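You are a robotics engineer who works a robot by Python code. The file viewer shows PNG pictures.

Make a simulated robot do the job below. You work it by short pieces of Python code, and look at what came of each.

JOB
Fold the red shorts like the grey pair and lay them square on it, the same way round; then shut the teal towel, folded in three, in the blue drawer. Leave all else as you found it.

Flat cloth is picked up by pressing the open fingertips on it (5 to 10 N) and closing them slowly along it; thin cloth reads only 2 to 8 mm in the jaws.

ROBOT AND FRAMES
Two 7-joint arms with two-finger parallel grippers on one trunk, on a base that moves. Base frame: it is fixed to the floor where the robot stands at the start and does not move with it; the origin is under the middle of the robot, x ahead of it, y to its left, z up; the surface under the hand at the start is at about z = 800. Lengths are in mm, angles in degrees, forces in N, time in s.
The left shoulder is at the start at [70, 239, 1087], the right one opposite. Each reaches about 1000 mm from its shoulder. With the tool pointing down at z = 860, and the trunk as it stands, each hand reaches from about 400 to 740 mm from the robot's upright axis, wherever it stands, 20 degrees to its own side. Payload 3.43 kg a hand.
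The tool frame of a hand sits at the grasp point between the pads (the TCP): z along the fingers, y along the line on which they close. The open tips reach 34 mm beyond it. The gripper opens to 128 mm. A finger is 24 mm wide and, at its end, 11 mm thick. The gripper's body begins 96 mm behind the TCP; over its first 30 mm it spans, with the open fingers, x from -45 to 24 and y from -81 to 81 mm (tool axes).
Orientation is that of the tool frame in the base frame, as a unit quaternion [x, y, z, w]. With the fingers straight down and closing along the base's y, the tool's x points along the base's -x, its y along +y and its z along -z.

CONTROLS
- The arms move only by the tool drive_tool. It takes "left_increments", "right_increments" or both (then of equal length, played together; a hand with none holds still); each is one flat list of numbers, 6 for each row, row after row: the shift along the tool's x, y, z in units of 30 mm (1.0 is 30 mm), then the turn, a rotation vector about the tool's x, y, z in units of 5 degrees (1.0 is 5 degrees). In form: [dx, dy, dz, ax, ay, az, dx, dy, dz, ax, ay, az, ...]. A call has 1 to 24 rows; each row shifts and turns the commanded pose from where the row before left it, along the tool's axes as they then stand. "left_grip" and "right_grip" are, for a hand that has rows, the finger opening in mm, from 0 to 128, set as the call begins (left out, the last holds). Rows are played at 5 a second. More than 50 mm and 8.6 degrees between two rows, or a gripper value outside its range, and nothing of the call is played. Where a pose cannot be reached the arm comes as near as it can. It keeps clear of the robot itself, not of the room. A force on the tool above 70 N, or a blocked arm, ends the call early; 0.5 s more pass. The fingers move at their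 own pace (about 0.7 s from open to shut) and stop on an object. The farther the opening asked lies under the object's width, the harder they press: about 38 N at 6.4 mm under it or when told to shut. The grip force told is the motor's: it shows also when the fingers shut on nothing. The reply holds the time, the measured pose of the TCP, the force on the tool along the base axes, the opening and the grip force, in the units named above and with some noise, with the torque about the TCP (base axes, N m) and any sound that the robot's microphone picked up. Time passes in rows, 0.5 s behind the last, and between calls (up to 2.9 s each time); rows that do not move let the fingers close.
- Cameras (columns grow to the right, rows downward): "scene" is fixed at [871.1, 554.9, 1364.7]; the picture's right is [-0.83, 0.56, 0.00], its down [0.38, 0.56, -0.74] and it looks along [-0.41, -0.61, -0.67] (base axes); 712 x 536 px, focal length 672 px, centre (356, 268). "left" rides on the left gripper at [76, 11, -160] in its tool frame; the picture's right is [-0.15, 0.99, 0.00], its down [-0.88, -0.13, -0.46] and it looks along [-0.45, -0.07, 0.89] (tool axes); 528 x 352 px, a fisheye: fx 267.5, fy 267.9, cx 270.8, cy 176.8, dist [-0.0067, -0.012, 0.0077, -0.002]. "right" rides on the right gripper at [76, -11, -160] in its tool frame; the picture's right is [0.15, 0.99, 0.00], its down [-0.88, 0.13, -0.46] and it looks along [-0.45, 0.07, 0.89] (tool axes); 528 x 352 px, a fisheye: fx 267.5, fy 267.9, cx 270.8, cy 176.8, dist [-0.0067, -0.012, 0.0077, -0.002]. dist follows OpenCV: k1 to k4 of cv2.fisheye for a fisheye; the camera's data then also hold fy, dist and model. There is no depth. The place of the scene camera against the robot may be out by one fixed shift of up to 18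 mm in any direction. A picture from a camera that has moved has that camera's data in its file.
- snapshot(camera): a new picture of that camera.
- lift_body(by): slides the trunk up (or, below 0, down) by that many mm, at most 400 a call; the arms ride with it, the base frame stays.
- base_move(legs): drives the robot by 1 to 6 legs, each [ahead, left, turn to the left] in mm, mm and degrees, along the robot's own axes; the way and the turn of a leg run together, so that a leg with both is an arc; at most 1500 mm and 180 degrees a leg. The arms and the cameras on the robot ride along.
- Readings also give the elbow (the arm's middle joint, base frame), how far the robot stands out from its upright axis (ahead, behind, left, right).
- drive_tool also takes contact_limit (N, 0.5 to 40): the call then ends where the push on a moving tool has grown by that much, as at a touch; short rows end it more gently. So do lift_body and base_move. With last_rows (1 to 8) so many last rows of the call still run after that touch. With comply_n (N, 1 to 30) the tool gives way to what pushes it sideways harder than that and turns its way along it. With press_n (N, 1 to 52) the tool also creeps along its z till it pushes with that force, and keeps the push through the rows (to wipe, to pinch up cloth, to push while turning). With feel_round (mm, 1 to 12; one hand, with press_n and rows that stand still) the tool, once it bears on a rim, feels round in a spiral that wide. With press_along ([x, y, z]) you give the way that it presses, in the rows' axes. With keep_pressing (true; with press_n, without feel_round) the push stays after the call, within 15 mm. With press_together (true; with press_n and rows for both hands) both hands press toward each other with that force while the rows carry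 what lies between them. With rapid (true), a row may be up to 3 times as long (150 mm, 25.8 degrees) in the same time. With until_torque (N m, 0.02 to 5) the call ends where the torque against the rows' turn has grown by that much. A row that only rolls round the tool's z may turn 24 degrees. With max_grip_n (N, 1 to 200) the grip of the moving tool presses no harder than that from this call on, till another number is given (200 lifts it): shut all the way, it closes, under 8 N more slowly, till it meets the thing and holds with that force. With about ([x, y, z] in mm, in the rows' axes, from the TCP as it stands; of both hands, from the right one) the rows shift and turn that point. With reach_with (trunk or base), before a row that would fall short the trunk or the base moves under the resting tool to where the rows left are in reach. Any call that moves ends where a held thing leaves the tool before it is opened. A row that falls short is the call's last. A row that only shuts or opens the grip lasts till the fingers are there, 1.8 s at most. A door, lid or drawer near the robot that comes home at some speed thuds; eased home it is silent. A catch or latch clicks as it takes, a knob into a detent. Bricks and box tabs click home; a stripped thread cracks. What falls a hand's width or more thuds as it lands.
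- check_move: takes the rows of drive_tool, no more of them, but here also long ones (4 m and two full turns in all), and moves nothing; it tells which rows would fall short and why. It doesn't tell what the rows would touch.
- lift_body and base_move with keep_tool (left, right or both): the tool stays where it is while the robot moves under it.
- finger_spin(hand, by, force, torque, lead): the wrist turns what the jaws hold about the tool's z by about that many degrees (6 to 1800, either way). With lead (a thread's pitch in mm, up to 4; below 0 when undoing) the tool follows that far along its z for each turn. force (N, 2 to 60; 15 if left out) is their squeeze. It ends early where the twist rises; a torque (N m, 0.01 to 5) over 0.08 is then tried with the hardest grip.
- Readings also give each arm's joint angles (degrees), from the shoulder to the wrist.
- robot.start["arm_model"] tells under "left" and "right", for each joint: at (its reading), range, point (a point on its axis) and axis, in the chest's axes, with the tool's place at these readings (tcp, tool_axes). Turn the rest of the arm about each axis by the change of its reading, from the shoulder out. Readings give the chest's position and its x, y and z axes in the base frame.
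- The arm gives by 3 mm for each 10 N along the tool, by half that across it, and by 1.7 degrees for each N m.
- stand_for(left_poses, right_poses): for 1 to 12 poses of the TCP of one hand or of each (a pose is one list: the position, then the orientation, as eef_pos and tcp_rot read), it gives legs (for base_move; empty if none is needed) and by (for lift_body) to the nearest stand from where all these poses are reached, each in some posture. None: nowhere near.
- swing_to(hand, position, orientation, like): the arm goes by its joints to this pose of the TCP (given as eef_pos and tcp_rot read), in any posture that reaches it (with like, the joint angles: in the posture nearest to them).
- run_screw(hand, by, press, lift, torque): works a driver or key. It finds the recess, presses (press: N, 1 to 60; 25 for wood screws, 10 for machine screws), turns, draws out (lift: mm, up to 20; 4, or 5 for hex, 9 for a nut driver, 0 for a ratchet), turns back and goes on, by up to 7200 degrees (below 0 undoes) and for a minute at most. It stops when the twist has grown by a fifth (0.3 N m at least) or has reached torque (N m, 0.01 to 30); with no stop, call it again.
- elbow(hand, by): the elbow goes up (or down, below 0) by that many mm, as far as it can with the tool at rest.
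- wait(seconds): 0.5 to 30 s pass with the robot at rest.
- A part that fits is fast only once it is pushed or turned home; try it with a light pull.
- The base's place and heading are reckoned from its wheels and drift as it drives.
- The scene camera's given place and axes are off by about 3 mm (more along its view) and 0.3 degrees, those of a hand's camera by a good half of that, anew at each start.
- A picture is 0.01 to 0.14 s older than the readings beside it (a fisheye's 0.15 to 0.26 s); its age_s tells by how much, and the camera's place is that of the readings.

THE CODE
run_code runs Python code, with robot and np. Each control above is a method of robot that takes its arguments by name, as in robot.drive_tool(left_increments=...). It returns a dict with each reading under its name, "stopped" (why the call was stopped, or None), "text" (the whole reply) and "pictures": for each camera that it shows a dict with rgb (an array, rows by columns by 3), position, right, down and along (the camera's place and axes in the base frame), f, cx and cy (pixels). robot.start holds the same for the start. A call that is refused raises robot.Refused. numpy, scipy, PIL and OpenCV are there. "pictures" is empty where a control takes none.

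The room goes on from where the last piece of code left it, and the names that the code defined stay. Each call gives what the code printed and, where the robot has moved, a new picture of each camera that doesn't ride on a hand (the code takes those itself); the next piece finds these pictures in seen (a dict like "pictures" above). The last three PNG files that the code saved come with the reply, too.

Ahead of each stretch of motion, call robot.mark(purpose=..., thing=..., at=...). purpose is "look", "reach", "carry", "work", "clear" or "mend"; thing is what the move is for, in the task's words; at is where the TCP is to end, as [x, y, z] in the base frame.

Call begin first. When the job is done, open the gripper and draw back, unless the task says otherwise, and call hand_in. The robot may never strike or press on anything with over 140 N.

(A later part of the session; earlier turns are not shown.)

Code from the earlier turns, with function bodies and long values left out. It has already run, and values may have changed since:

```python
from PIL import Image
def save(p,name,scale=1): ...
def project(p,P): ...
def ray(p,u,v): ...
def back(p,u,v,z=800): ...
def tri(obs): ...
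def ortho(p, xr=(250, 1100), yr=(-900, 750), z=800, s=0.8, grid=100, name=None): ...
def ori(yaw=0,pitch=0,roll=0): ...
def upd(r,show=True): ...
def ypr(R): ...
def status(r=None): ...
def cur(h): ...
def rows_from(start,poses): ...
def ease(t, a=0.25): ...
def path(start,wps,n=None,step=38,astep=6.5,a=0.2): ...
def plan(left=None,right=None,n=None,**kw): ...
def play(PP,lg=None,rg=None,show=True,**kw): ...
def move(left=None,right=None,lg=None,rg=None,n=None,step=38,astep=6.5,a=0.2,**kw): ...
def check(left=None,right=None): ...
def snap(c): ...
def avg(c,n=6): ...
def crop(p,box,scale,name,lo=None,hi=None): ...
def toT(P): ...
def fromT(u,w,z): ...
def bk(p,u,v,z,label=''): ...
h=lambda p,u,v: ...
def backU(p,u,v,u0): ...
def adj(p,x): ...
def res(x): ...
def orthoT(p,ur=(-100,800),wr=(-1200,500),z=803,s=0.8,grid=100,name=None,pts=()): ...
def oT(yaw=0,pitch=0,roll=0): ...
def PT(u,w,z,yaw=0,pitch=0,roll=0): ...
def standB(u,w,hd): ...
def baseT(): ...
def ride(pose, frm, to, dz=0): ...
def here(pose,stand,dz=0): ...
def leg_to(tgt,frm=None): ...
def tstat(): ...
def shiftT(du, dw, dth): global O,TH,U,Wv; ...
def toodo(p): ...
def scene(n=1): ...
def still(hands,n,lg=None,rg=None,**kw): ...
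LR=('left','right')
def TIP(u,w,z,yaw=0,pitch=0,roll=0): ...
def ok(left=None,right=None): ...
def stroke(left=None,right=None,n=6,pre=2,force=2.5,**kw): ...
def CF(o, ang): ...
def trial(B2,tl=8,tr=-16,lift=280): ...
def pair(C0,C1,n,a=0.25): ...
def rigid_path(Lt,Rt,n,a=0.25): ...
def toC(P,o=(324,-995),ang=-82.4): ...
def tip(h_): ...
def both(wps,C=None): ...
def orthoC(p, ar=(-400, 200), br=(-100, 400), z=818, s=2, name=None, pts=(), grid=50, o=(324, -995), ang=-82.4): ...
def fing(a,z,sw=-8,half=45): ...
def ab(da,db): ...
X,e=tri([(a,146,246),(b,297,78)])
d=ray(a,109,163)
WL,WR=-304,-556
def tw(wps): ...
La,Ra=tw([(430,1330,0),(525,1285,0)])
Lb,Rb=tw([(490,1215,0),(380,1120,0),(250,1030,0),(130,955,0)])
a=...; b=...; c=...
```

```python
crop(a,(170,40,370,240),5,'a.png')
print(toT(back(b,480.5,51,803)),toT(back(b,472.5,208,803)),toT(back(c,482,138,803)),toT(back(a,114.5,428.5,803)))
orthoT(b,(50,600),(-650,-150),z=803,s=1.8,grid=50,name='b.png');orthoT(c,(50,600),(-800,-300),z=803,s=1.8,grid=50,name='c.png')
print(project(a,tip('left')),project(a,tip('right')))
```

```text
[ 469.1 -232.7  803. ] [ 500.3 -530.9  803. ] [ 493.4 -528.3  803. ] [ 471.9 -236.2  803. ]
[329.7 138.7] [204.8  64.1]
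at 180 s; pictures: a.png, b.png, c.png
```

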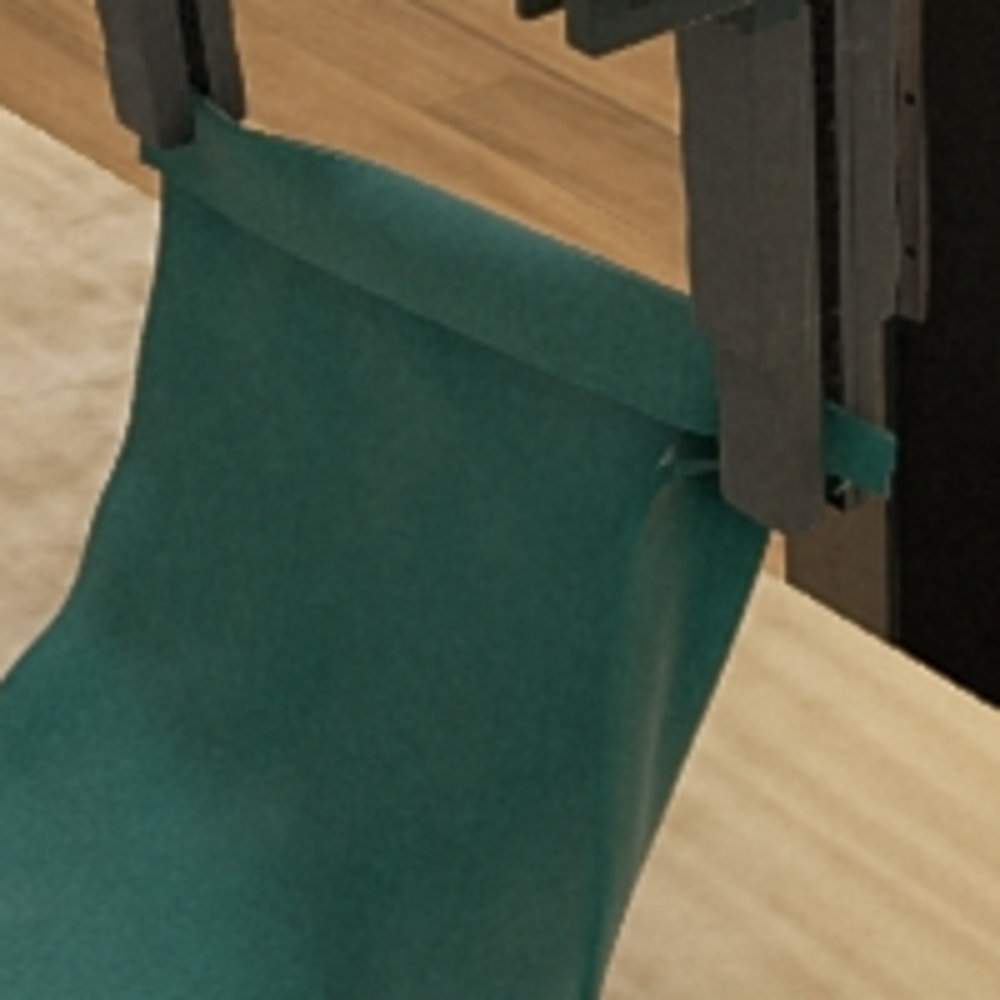

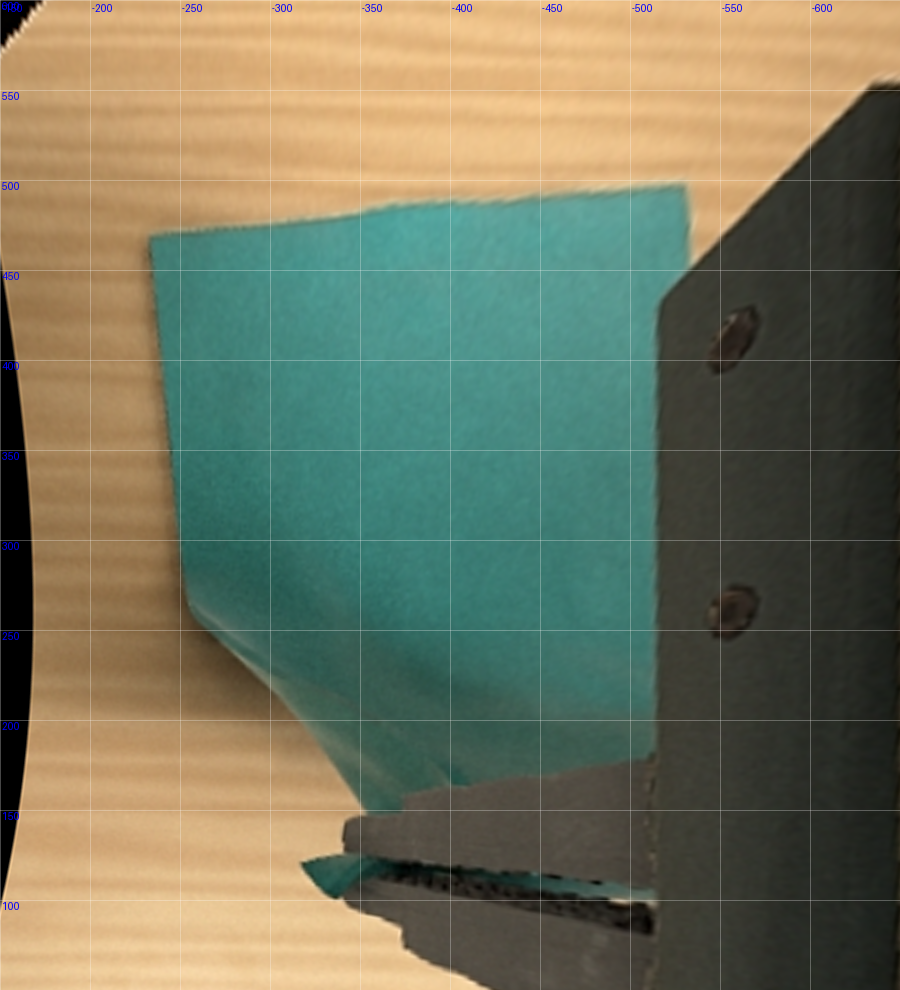

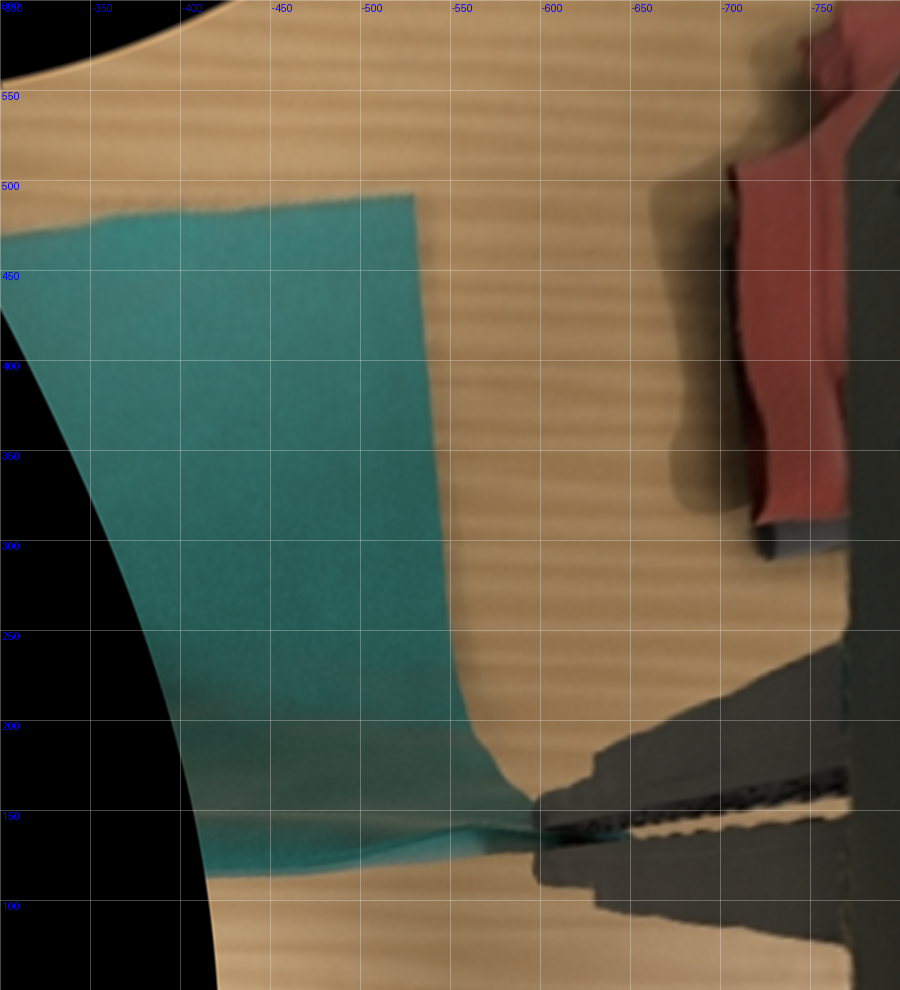

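```python
Ct=CF((484,-382),5.2)
def t2(wps,dl=-14,yl=117,yr=-134): return [Ct(x+dl*f,yl,z,0,sw) for x,z,sw,f in wps],[Ct(x,yr,z,0,sw) for x,z,sw,f in wps]
Lw,Rw=t2([(-366,925,0,-0.6),(-333,905,3,0.3),(-278,870,8,1),(-234,826,12,1),(-224,816,12,1)])
if ok(Lw,Rw):
    robot.mark(purpose='work',thing='teal towel: fold the first third',at=list(Rw[-1][0]))
    move(left=Lw,right=Rw,step=22);tstat()
    a=scene(3);b=avg('left',3);c=avg('right',3)
    crop(a,(40,150,340,450),3,'a.png');save(b,'l.png',2);save(c,'r.png',2)
```

```text
every row is in reach
t 183.0 stopped None base [267.4, -366.5, 20.9] chest z 1382.6
  left [617.8  -0.2 850.1] ypr [-76.9  -0.2  11.5] F [ 0.  -1.6  0.7] w 4.6 g 38.1 q [  64   45 -111  119   39  -66   -7]
  right [ 689.4 -241.6  850. ] ypr [-76.8  -0.   11.7] F [-1.4  0.1  1.8] w 4.6 g 23.5 q [  71   16 -120  113 -134   73   31]
  > left joints allow a turn about the tool's z of: [190.0, -270.0]
  > right joints allow a turn about the tool's z of: [190.0, -220.0]
base T [-169.9 -600.7   12.8]
  left T [ 228.6 -287.4  850.1] ypr [-85.   -0.2  11.5] elbow [  65.2  -10.5 1229. ]
  right T [ 265.5 -536.5  850. ] ypr [-84.9  -0.   11.7] elbow [ 352.7 -815.  1228. ]
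at 183 s; pictures: scene, a.png, l.png, r.png
```

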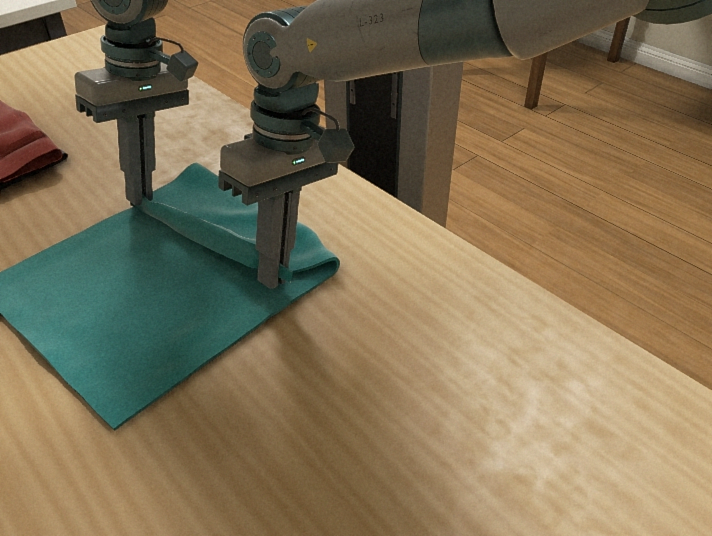

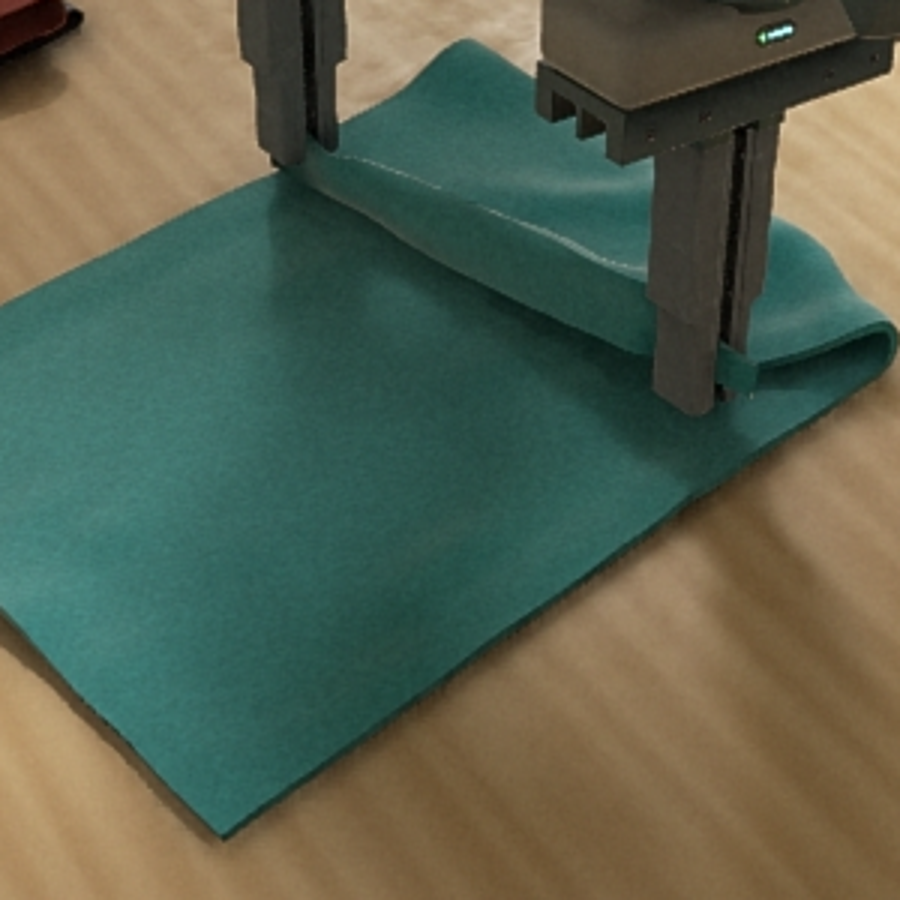

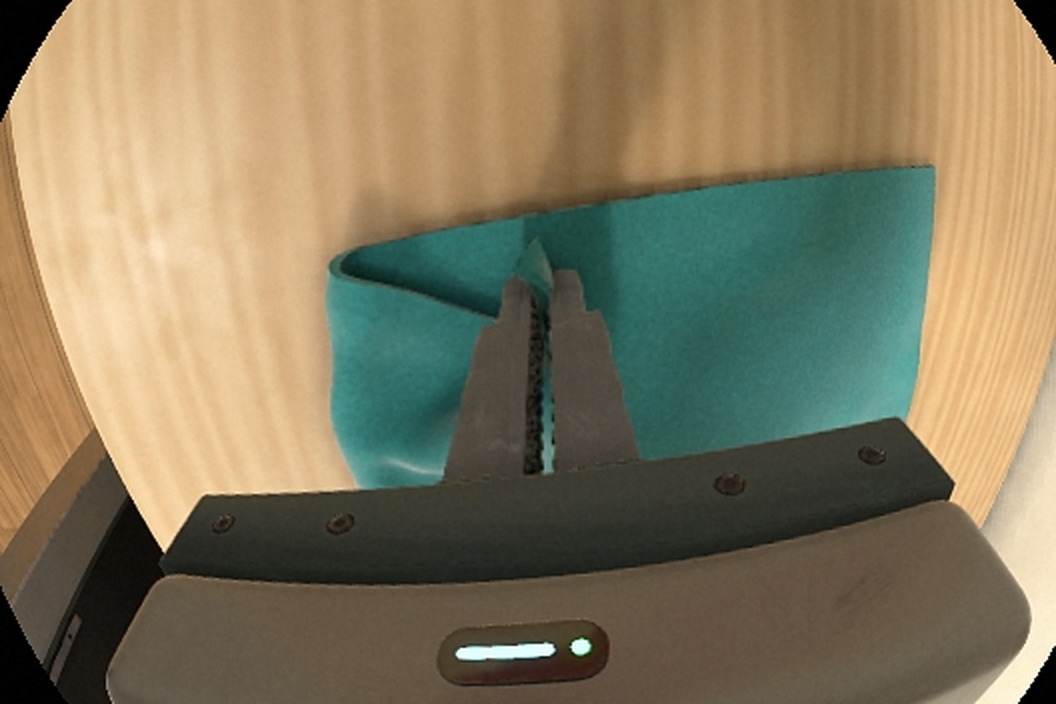

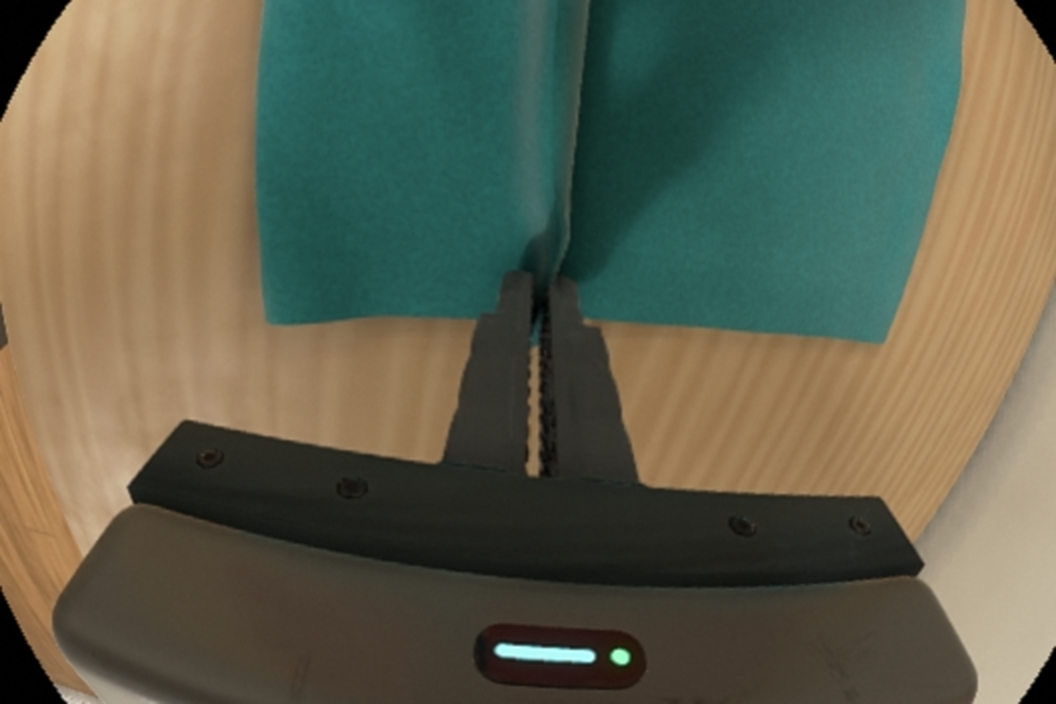

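```python
def toW(P): return toC(P,(484,-382),5.2)
X,e=tri([(a,339.5,263),(b,164.5,134)]);print('left fold',toW(X),e)
X,e=tri([(a,196,164),(c,134.5,161)]);print('right fold',toW(X),e)
for z in(810,820): print(z,toW(back(b,164,134,z)),toW(back(c,133.5,161,z)),toW(back(c,130,80,z)),toW(back(c,132,5,z)))
print(toW(back(b,467,83,803)),toW(back(c,442,171,803)))
def orthoW(p,name,z=808,xr=(-420,60),yr=(-220,220),s=2): return orthoC(p,ar=xr,br=yr,z=z,s=s,name=name,o=(484,-382),ang=5.2)
orthoW(b,'b.png');orthoW(c,'c.png');orthoW(a,'a.png')
```

```text
left fold [-318.2  148.   807. ] [array([-0.7,  0. ]), array([-1. , -0.6])]
right fold [-331.2 -148.4  813.6] [array([0., 0.]), array([-0.1, -0. ])]
810 [-317.2  148.1  810. ] [-333.1 -150.2  810. ] [-333.9  -85.6  810. ] [-336.5  -30.2  810. ]
820 [-314.7  150.4  820. ] [-330.  -145.4  820. ] [-330.8  -84.2  820. ] [-333.3  -31.6  820. ]
[ -0.2 149.4 803. ] [  -2.8 -147.9  803. ]
at 183 s; pictures: b.png, c.png, a.png
```

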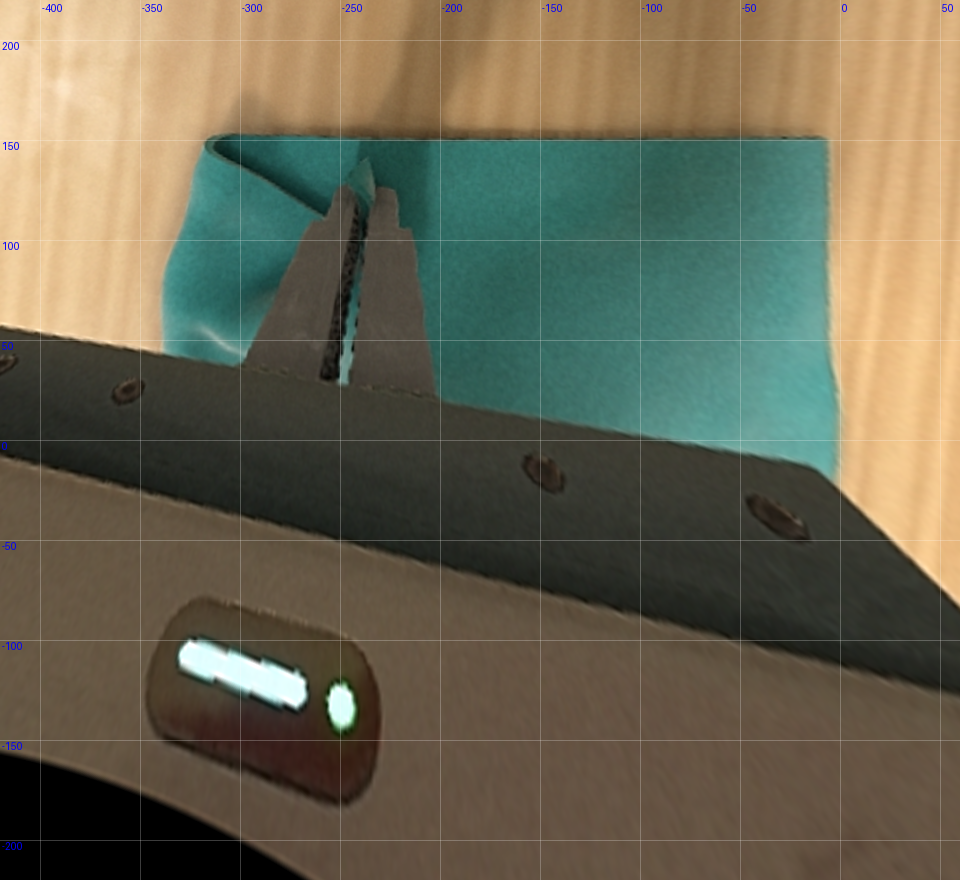

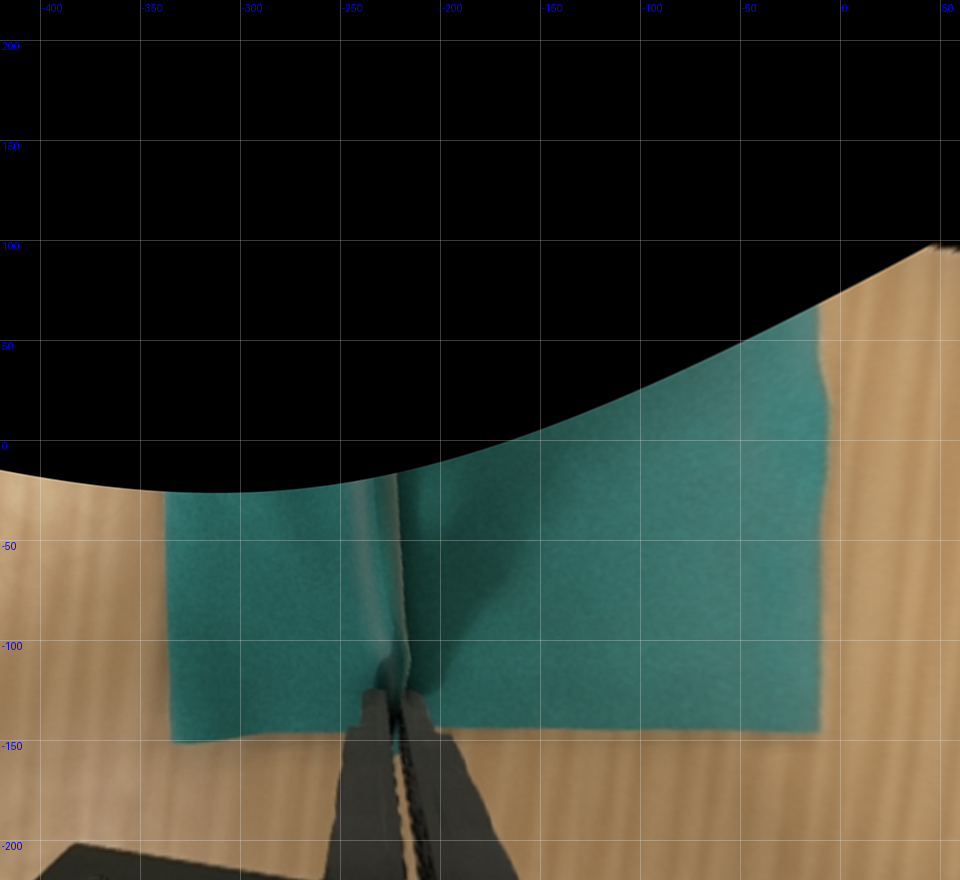

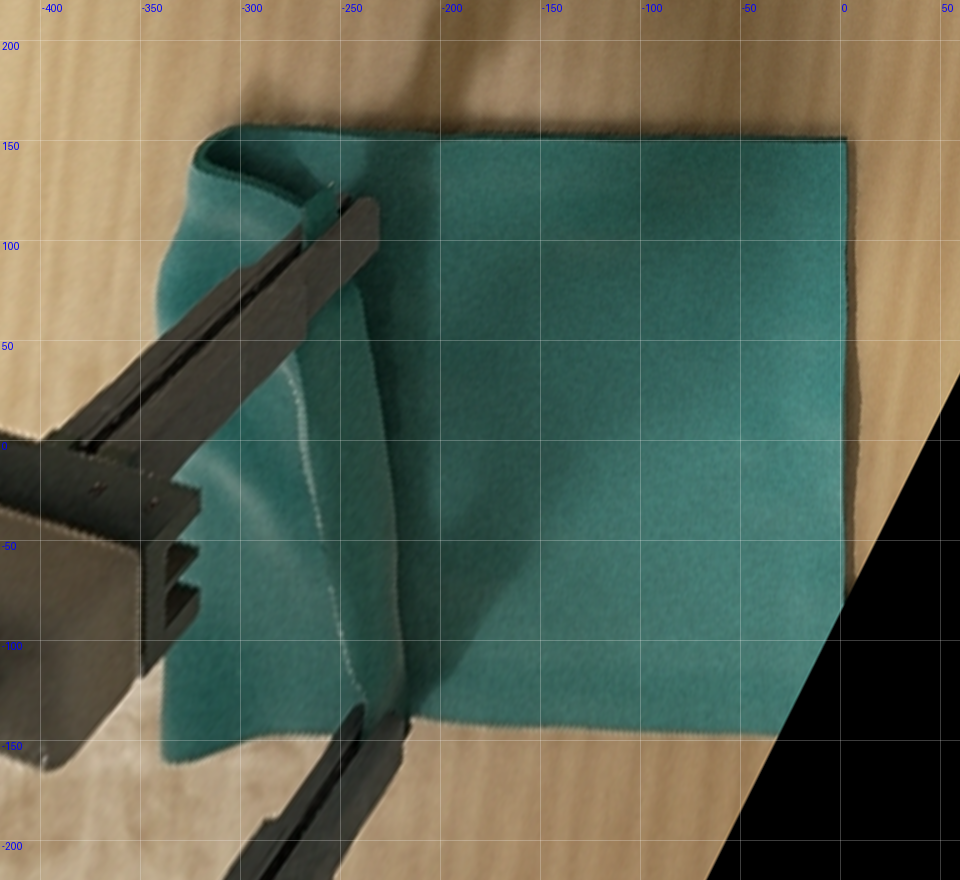

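```python
Lw,Rw=t2([(-206,820,12,1),(-195,850,6,1),(-170,890,0,1)])
robot.mark(purpose='clear',thing='teal towel',at=list(Rw[-1][0]))
move(left=Lw,right=Rw,lg=44,rg=44,n=9,a=0.4);tstat()
a=scene(3);b=avg('left',3);c=avg('right',3)
crop(a,(40,150,340,450),3,'a.png');save(b,'l.png',2);save(c,'r.png',2)
```

```text
t 185.5 stopped None base [267.4, -366.5, 20.9] chest z 1382.0
  left [677.3  13.9 923.8] ypr [-76.5   0.1   0.4] F [-0.7 -0.6 -0.2] w 43.7 g 0.0 q [  76   42 -107  111   69  -69  -22]
  right [ 749.4 -226.9  923.2] ypr [-76.5   0.    0.2] F [-0.2 -0.8 -0.7] w 43.7 g 0.1 q [  80   19 -114  106 -108   67   10]
  > left joints allow a turn about the tool's z of: [160.0, -220.0]
  > right joints allow a turn about the tool's z of: [190.0, -190.0]
base T [-169.9 -600.7   12.8]
  left T [ 289.5 -281.9  923.8] ypr [-84.6   0.1   0.4] elbow [ 111.  -22. 1290.]
  right T [ 327.  -530.4  923.2] ypr [-84.6   0.    0.2] elbow [ 372.8 -837.  1300. ]
at 185 s; pictures: scene, a.png, l.png, r.png
```

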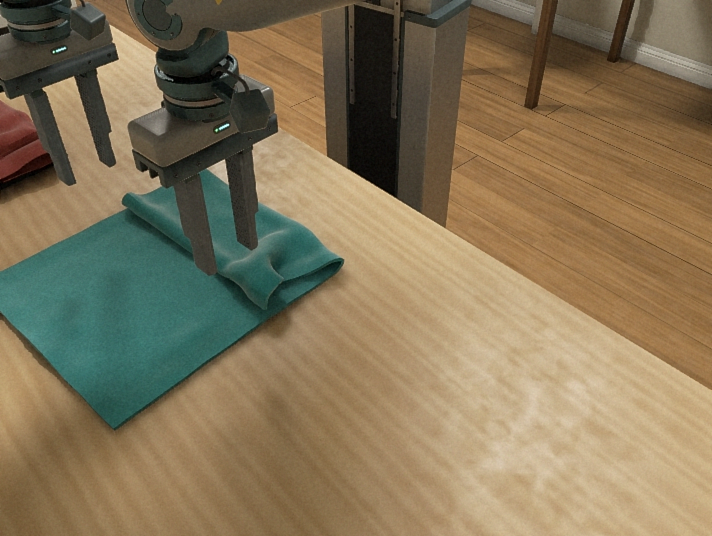

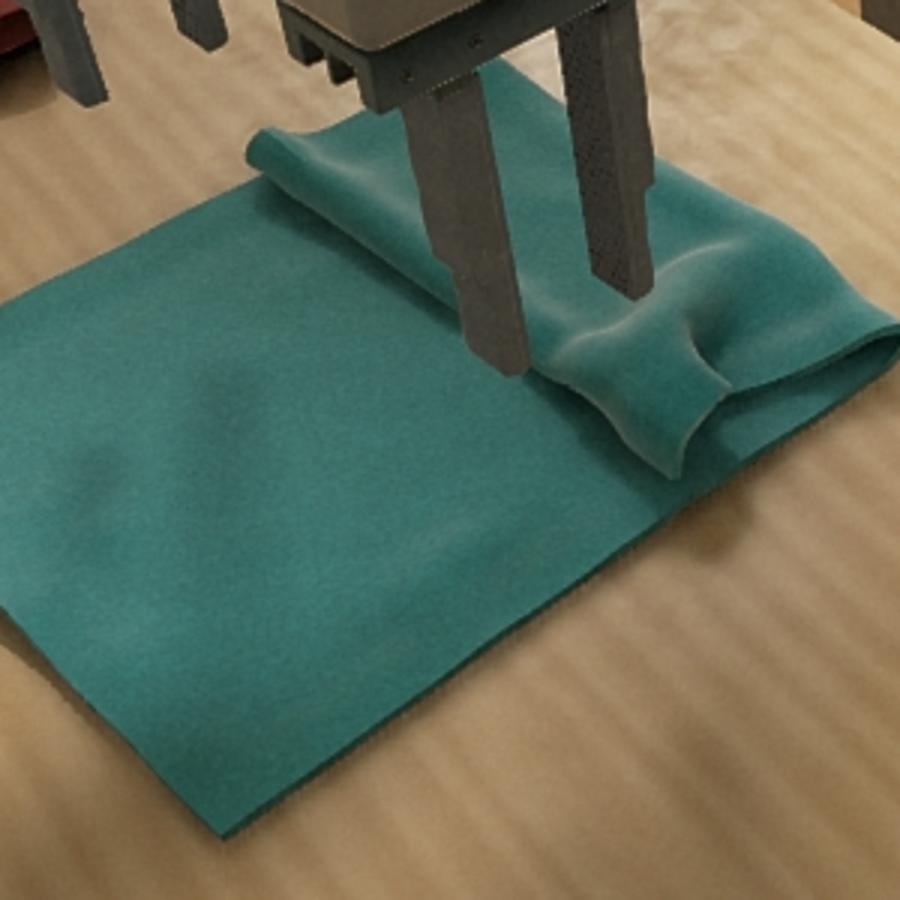

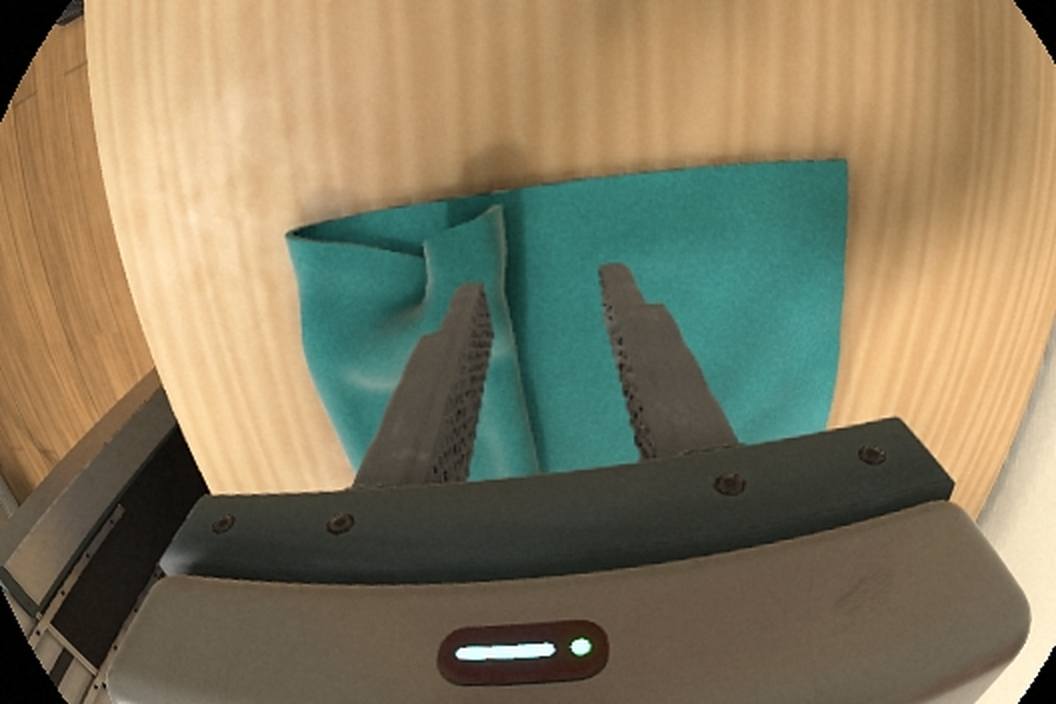

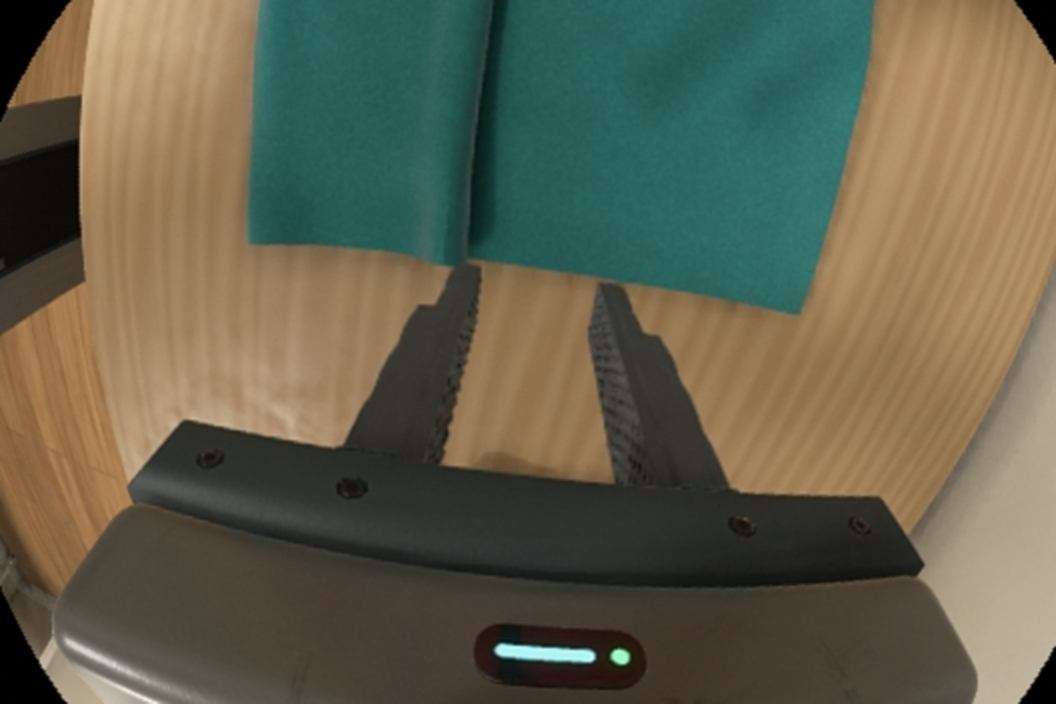

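```python
a=scene(8);b=avg('left',6);c=avg('right',6)
crop(a,(105,160,355,325),5,'a.png',10,150)
i1=orthoW(b,None,z=812,xr=(-360,-140),yr=(-20,180),s=3.2);i2=orthoW(c,None,z=812,xr=(-360,-140),yr=(-180,20),s=3.2)
im=Image.new('RGB',(i1.width*2,i1.height));im.paste(i1,(0,0));im.paste(i2,(i1.width,0));im.save('b.png')
X,e=tri([(a,266,309.5),(b,249,103)]);print('left corner',toW(X),e)
X,e=tri([(a,282,280),(b,212.5,121)]);print('left bend',toW(X),e)
X,e=tri([(a,128,193),(c,224,132)]);print('right top',toW(X),e)
X,e=tri([(a,122.5,201),(c,233.5,131)]);print('right nose',toW(X),e)
print(toW(c['position']),toW(b['position']),toW(a['position']))
```

```text
left corner [-203.3  142.3  809.6] [array([0.2, 0. ]), array([0.2, 0.1])]
left bend [-240.7  132.3  823.5] [array([ 1.2, -0.2]), array([1.2, 0.5])]
right top [-215.2 -143.9  827. ] [array([-0.5,  0.1]), array([-0.6, -0.4])]
right nose [-205.8 -144.7  818.7] [array([0.1, 0. ]), array([0.1, 0.1])]
[-180.9  -57.6 1082.7] [-175.2  193.8 1083.3] [ 122.4  576.  1362.8]
at 185 s; pictures: a.png, b.png
```

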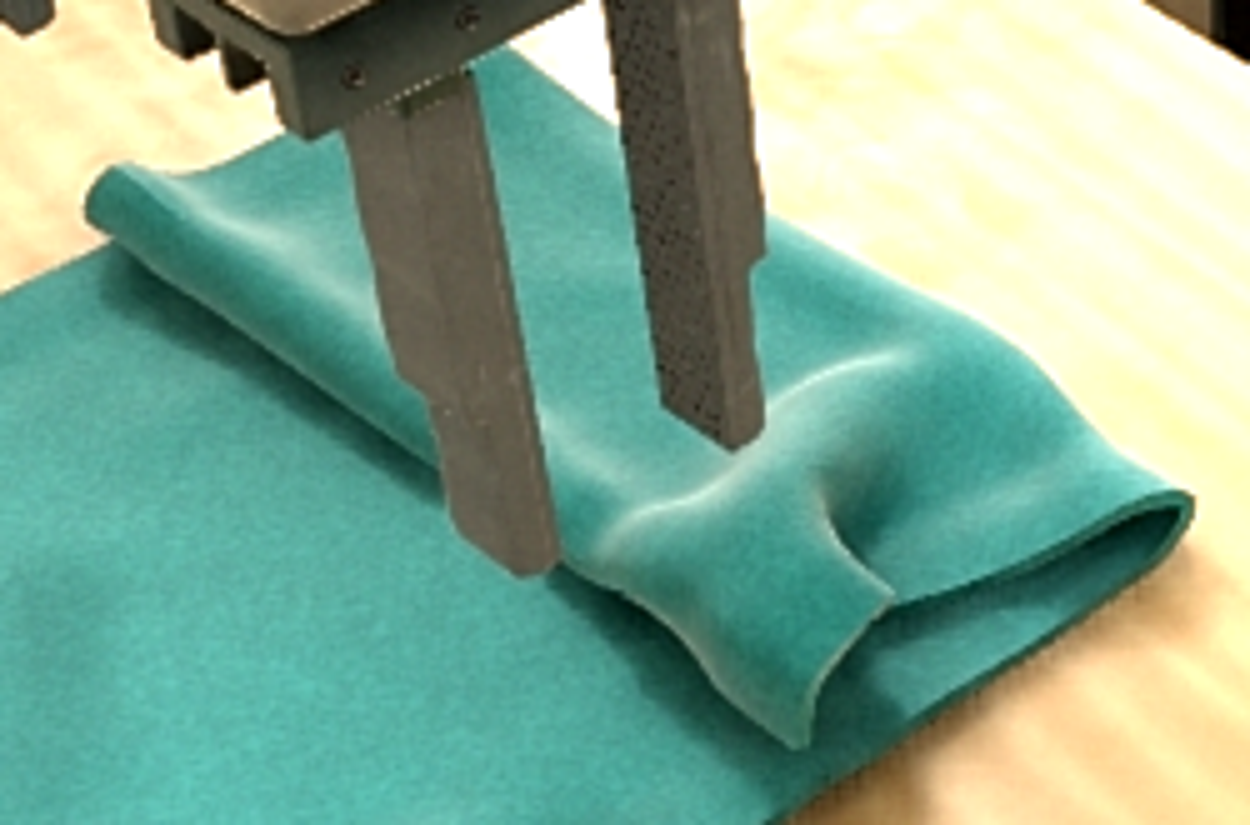

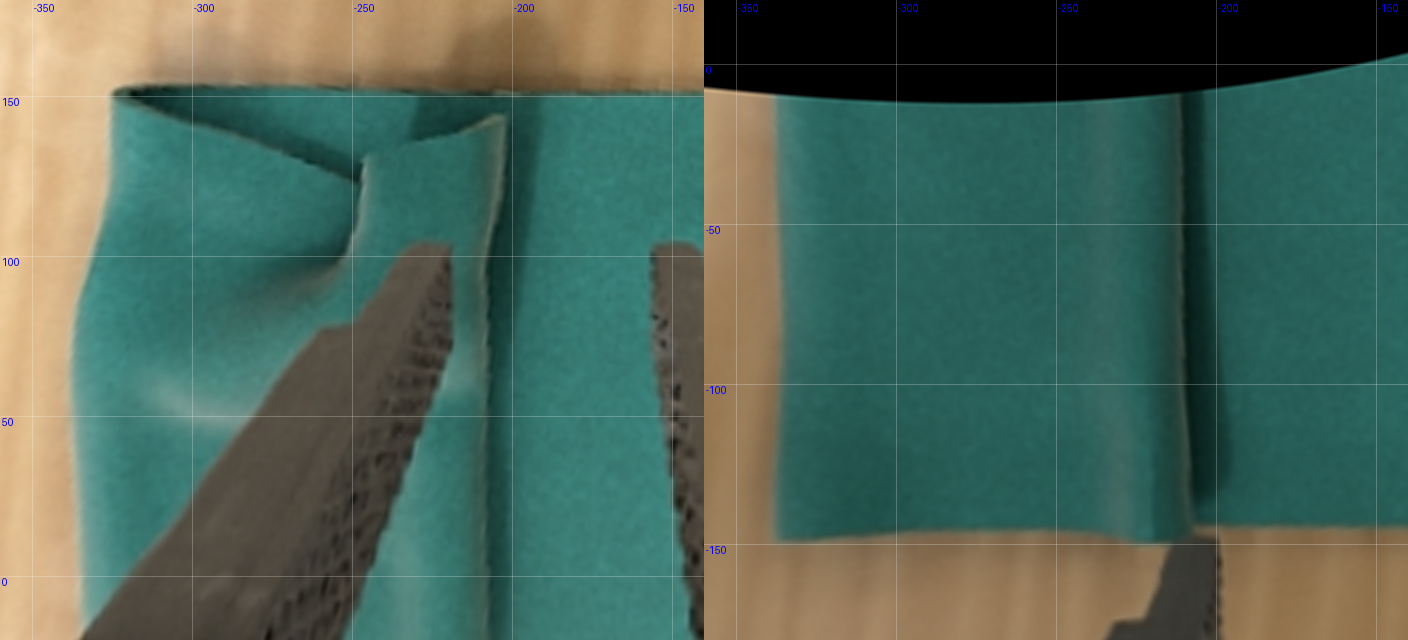

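```python
Lw=[Ct(-232,118,845),Ct(-239,118,822),Ct(-241,118,810)];Rw=[Ct(-226,-90,845),Ct(-233,-90,826),Ct(-248,-90,810)]
if ok(Lw,Rw):
    robot.mark(purpose='mend',thing='teal towel: flatten the curled end',at=list(Rw[-1][0]))
    P1=plan(Lw[:1],Rw[:1],n=5,a=0.3)
    P2={'left':path(Lw[0],Lw[1:],n=6,a=0.15),'right':path(Rw[0],Rw[1:],n=6,a=0.15)}
    play({k:P1[k]+P2[k] for k in P1},lg=44,rg=26)
    still(LR,3,press_n=5,keep_pressing=True);tstat()
    a=scene(3);b=avg('left',3);c=avg('right',3)
    crop(a,(105,160,355,325),5,'a.png',10,170);save(b,'l.png',2);save(c,'r.png',2)
```

```text
every row is in reach
t 188.2 stopped None base [267.4, -366.5, 20.9] chest z 1381.9
  left [622.7   2.1 844.7] ypr [-76.5  -0.2   0.1] F [0.  0.  2.3] w 43.7 g 0.1 q [  68   42 -111  112   58  -65  -16]
  right [ 663.3 -202.2  844.4] ypr [-76.6   0.    0.3] F [ 1.  -0.5  1.2] w 25.6 g 0.1 q [  71   11 -118  105 -119   67   22]
  > left joints allow a turn about the tool's z of: [170.0, -250.0]
  > right joints allow a turn about the tool's z of: [200.0, -210.0]
t 189.0 stopped None base [267.4, -366.5, 20.9] chest z 1381.9
  left [622.6   2.  843.2] ypr [-76.5  -0.2   0.1] F [-0.1  0.1  2. ] w 43.7 g 0.1 q [  68   42 -111  112   58  -65  -17]
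  right [ 663.4 -202.1  843.5] ypr [-76.5   0.    0.3] F [ 0.8 -0.8  2.5] w 25.6 g 0.4 q [  71   11 -118  104 -119   67   22]
  > left joints allow a turn about the tool's z of: [170.0, -250.0]
  > right joints allow a turn about the tool's z of: [200.0, -210.0]
base T [-169.9 -600.7   12.8]
  left T [ 233.7 -285.9  843.2] ypr [-84.6  -0.2   0.1] elbow [  92.5  -24.4 1241. ]
  right T [ 245.3 -493.8  843.5] ypr [-84.6   0.    0.3] elbow [ 350.9 -778.4 1229. ]
at 189 s; pictures: scene, a.png, l.png, r.png
```

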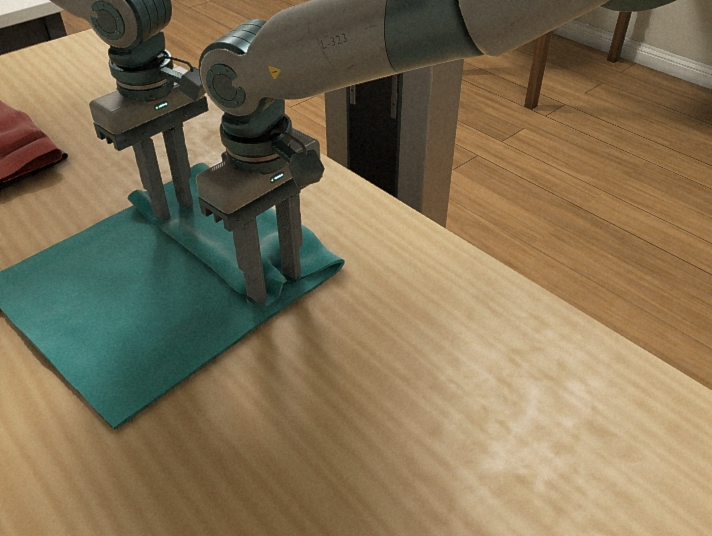

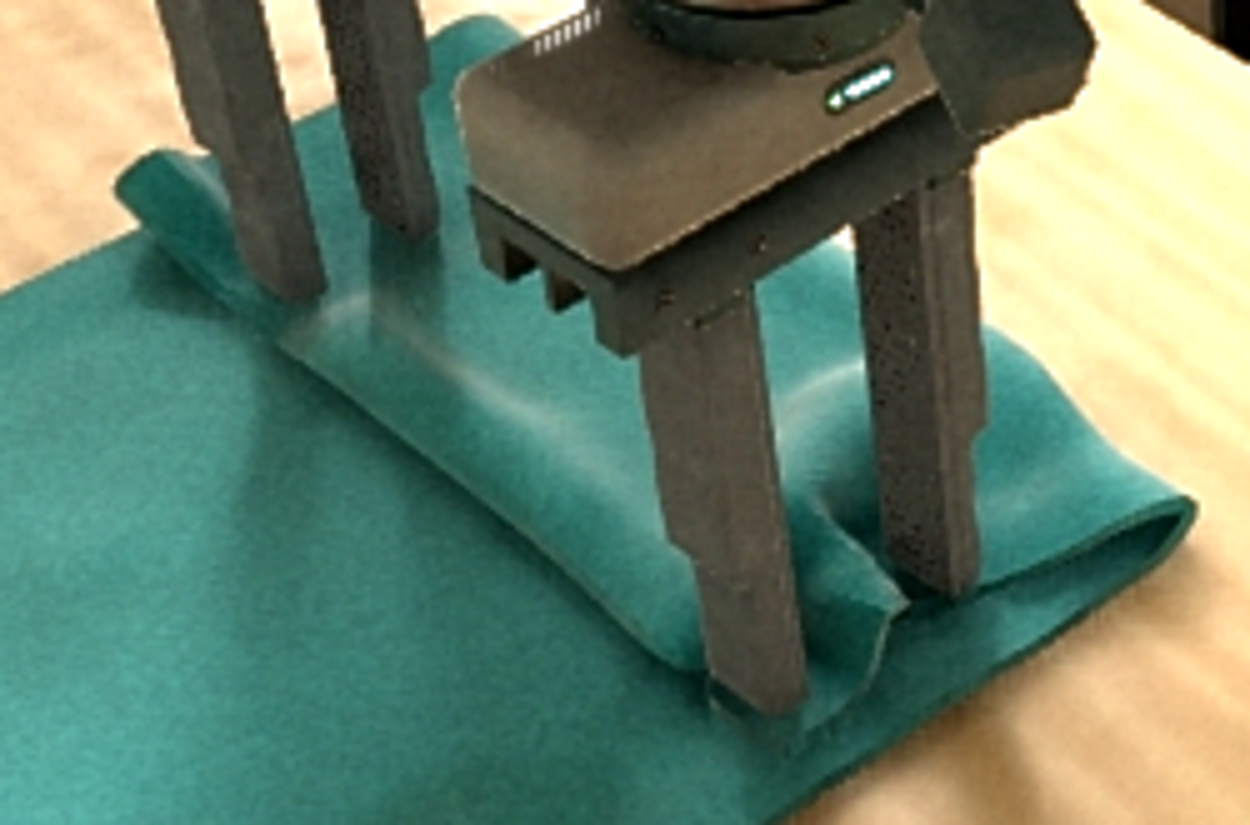

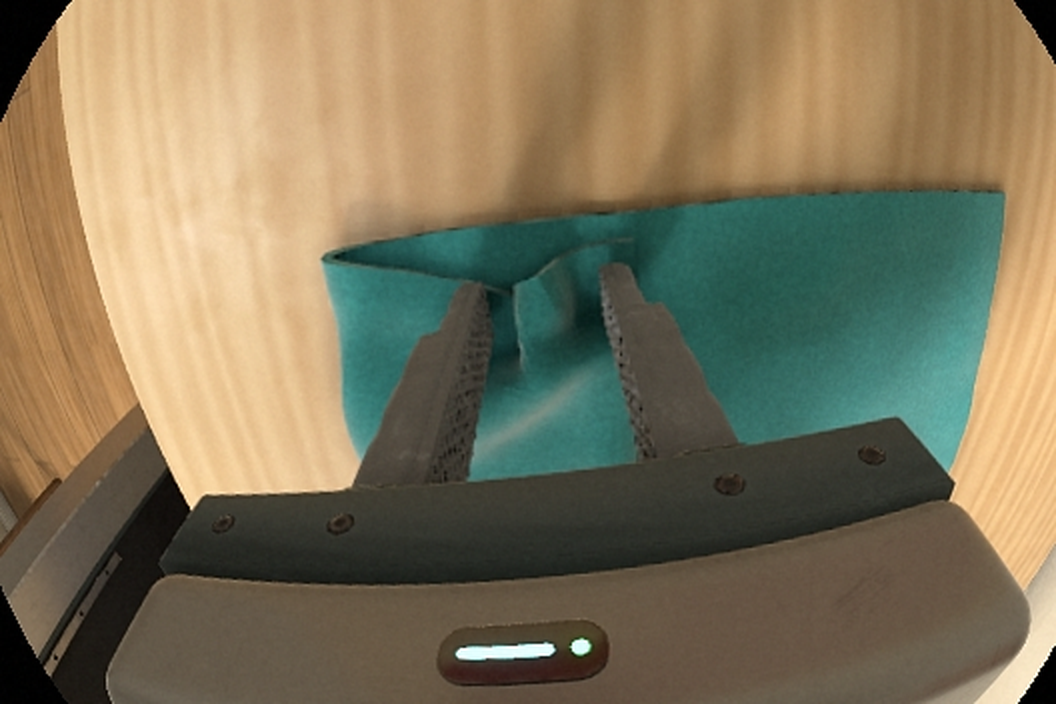

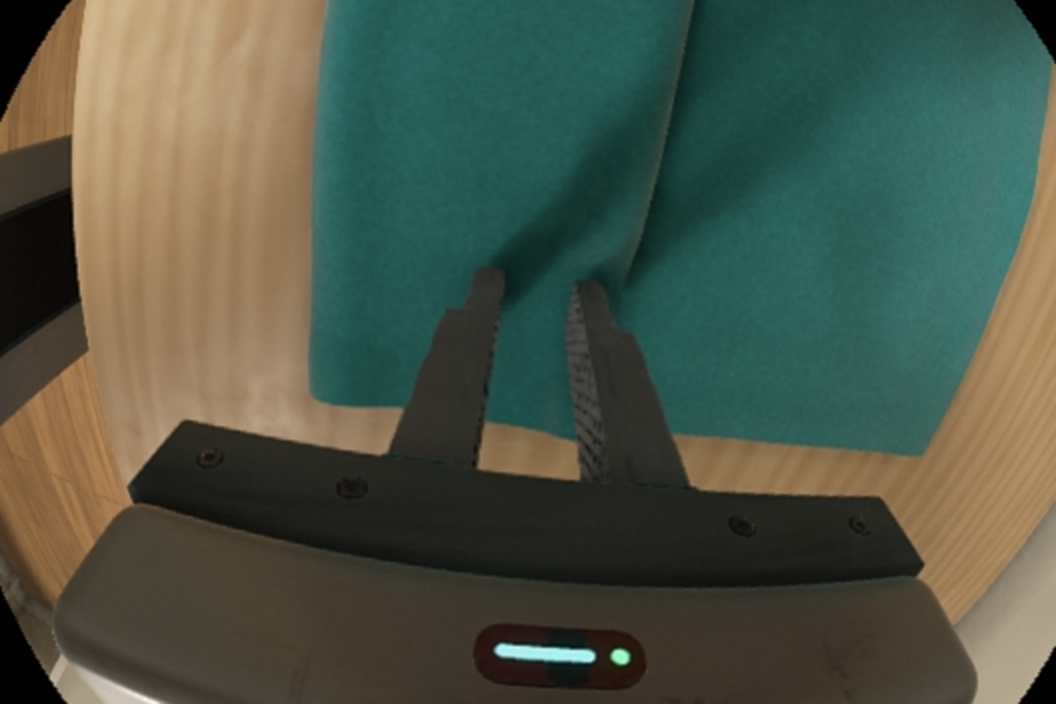

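```python
def xy(dx,dy): c_,s_=np.cos(np.radians(5.2)),np.sin(np.radians(5.2)); return (dx*c_-dy*s_,dx*s_+dy*c_)
still(LR,2,press_n=5,keep_pressing=True)
stroke(left=xy(12,3),pre=0,n=2,force=5,left_grip=70);tstat()
a=scene(3);b=avg('left',3);c=avg('right',3)
crop(a,(105,160,355,325),5,'a.png',10,170);orthoW(b,'b.png',z=806);orthoW(c,'c.png',z=806)
```

```text
t 189.7 stopped None base [267.4, -366.5, 20.9] chest z 1381.9
  left [622.7   2.1 842.4] ypr [-76.5  -0.2   0.1] F [-0.2 -0.5  3.5] w 43.7 g 0.3 q [  67   42 -111  111   58  -65  -17]
  right [ 663.3 -202.3  843.1] ypr [-76.5   0.1   0.4] F [ 1.1 -0.2  3.4] w 25.6 g 0.2 q [  71   11 -118  104 -119   67   22]
  > left joints allow a turn about the tool's z of: [170.0, -250.0]
  > right joints allow a turn about the tool's z of: [200.0, -210.0]
t 190.6 stopped None base [267.4, -366.5, 20.9] chest z 1381.9
  left [632.3   6.7 841.9] ypr [-76.6  -0.1  -0.1] F [-1.8 -1.7  3.5] w 69.3 g 0.1 q [  68   41 -111  110   59  -64  -19]
  right [ 663.3 -202.3  842.8] ypr [-76.5  -0.    0.4] F [ 1.1 -0.3  4.2] w 25.6 g 0.9 q [  71   11 -118  104 -119   67   22]
  > left joints allow a turn about the tool's z of: [170.0, -270.0]
base T [-169.9 -600.7   12.8]
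  left T [ 243.9 -282.7  841.9] ypr [-84.7  -0.1  -0.1] elbow [  95.3  -25.9 1242. ]
  right T [ 245.2 -493.9  842.8] ypr [-84.6  -0.    0.4] elbow [ 350.7 -779.4 1228. ]
at 191 s; pictures: scene, a.png, b.png, c.png
```

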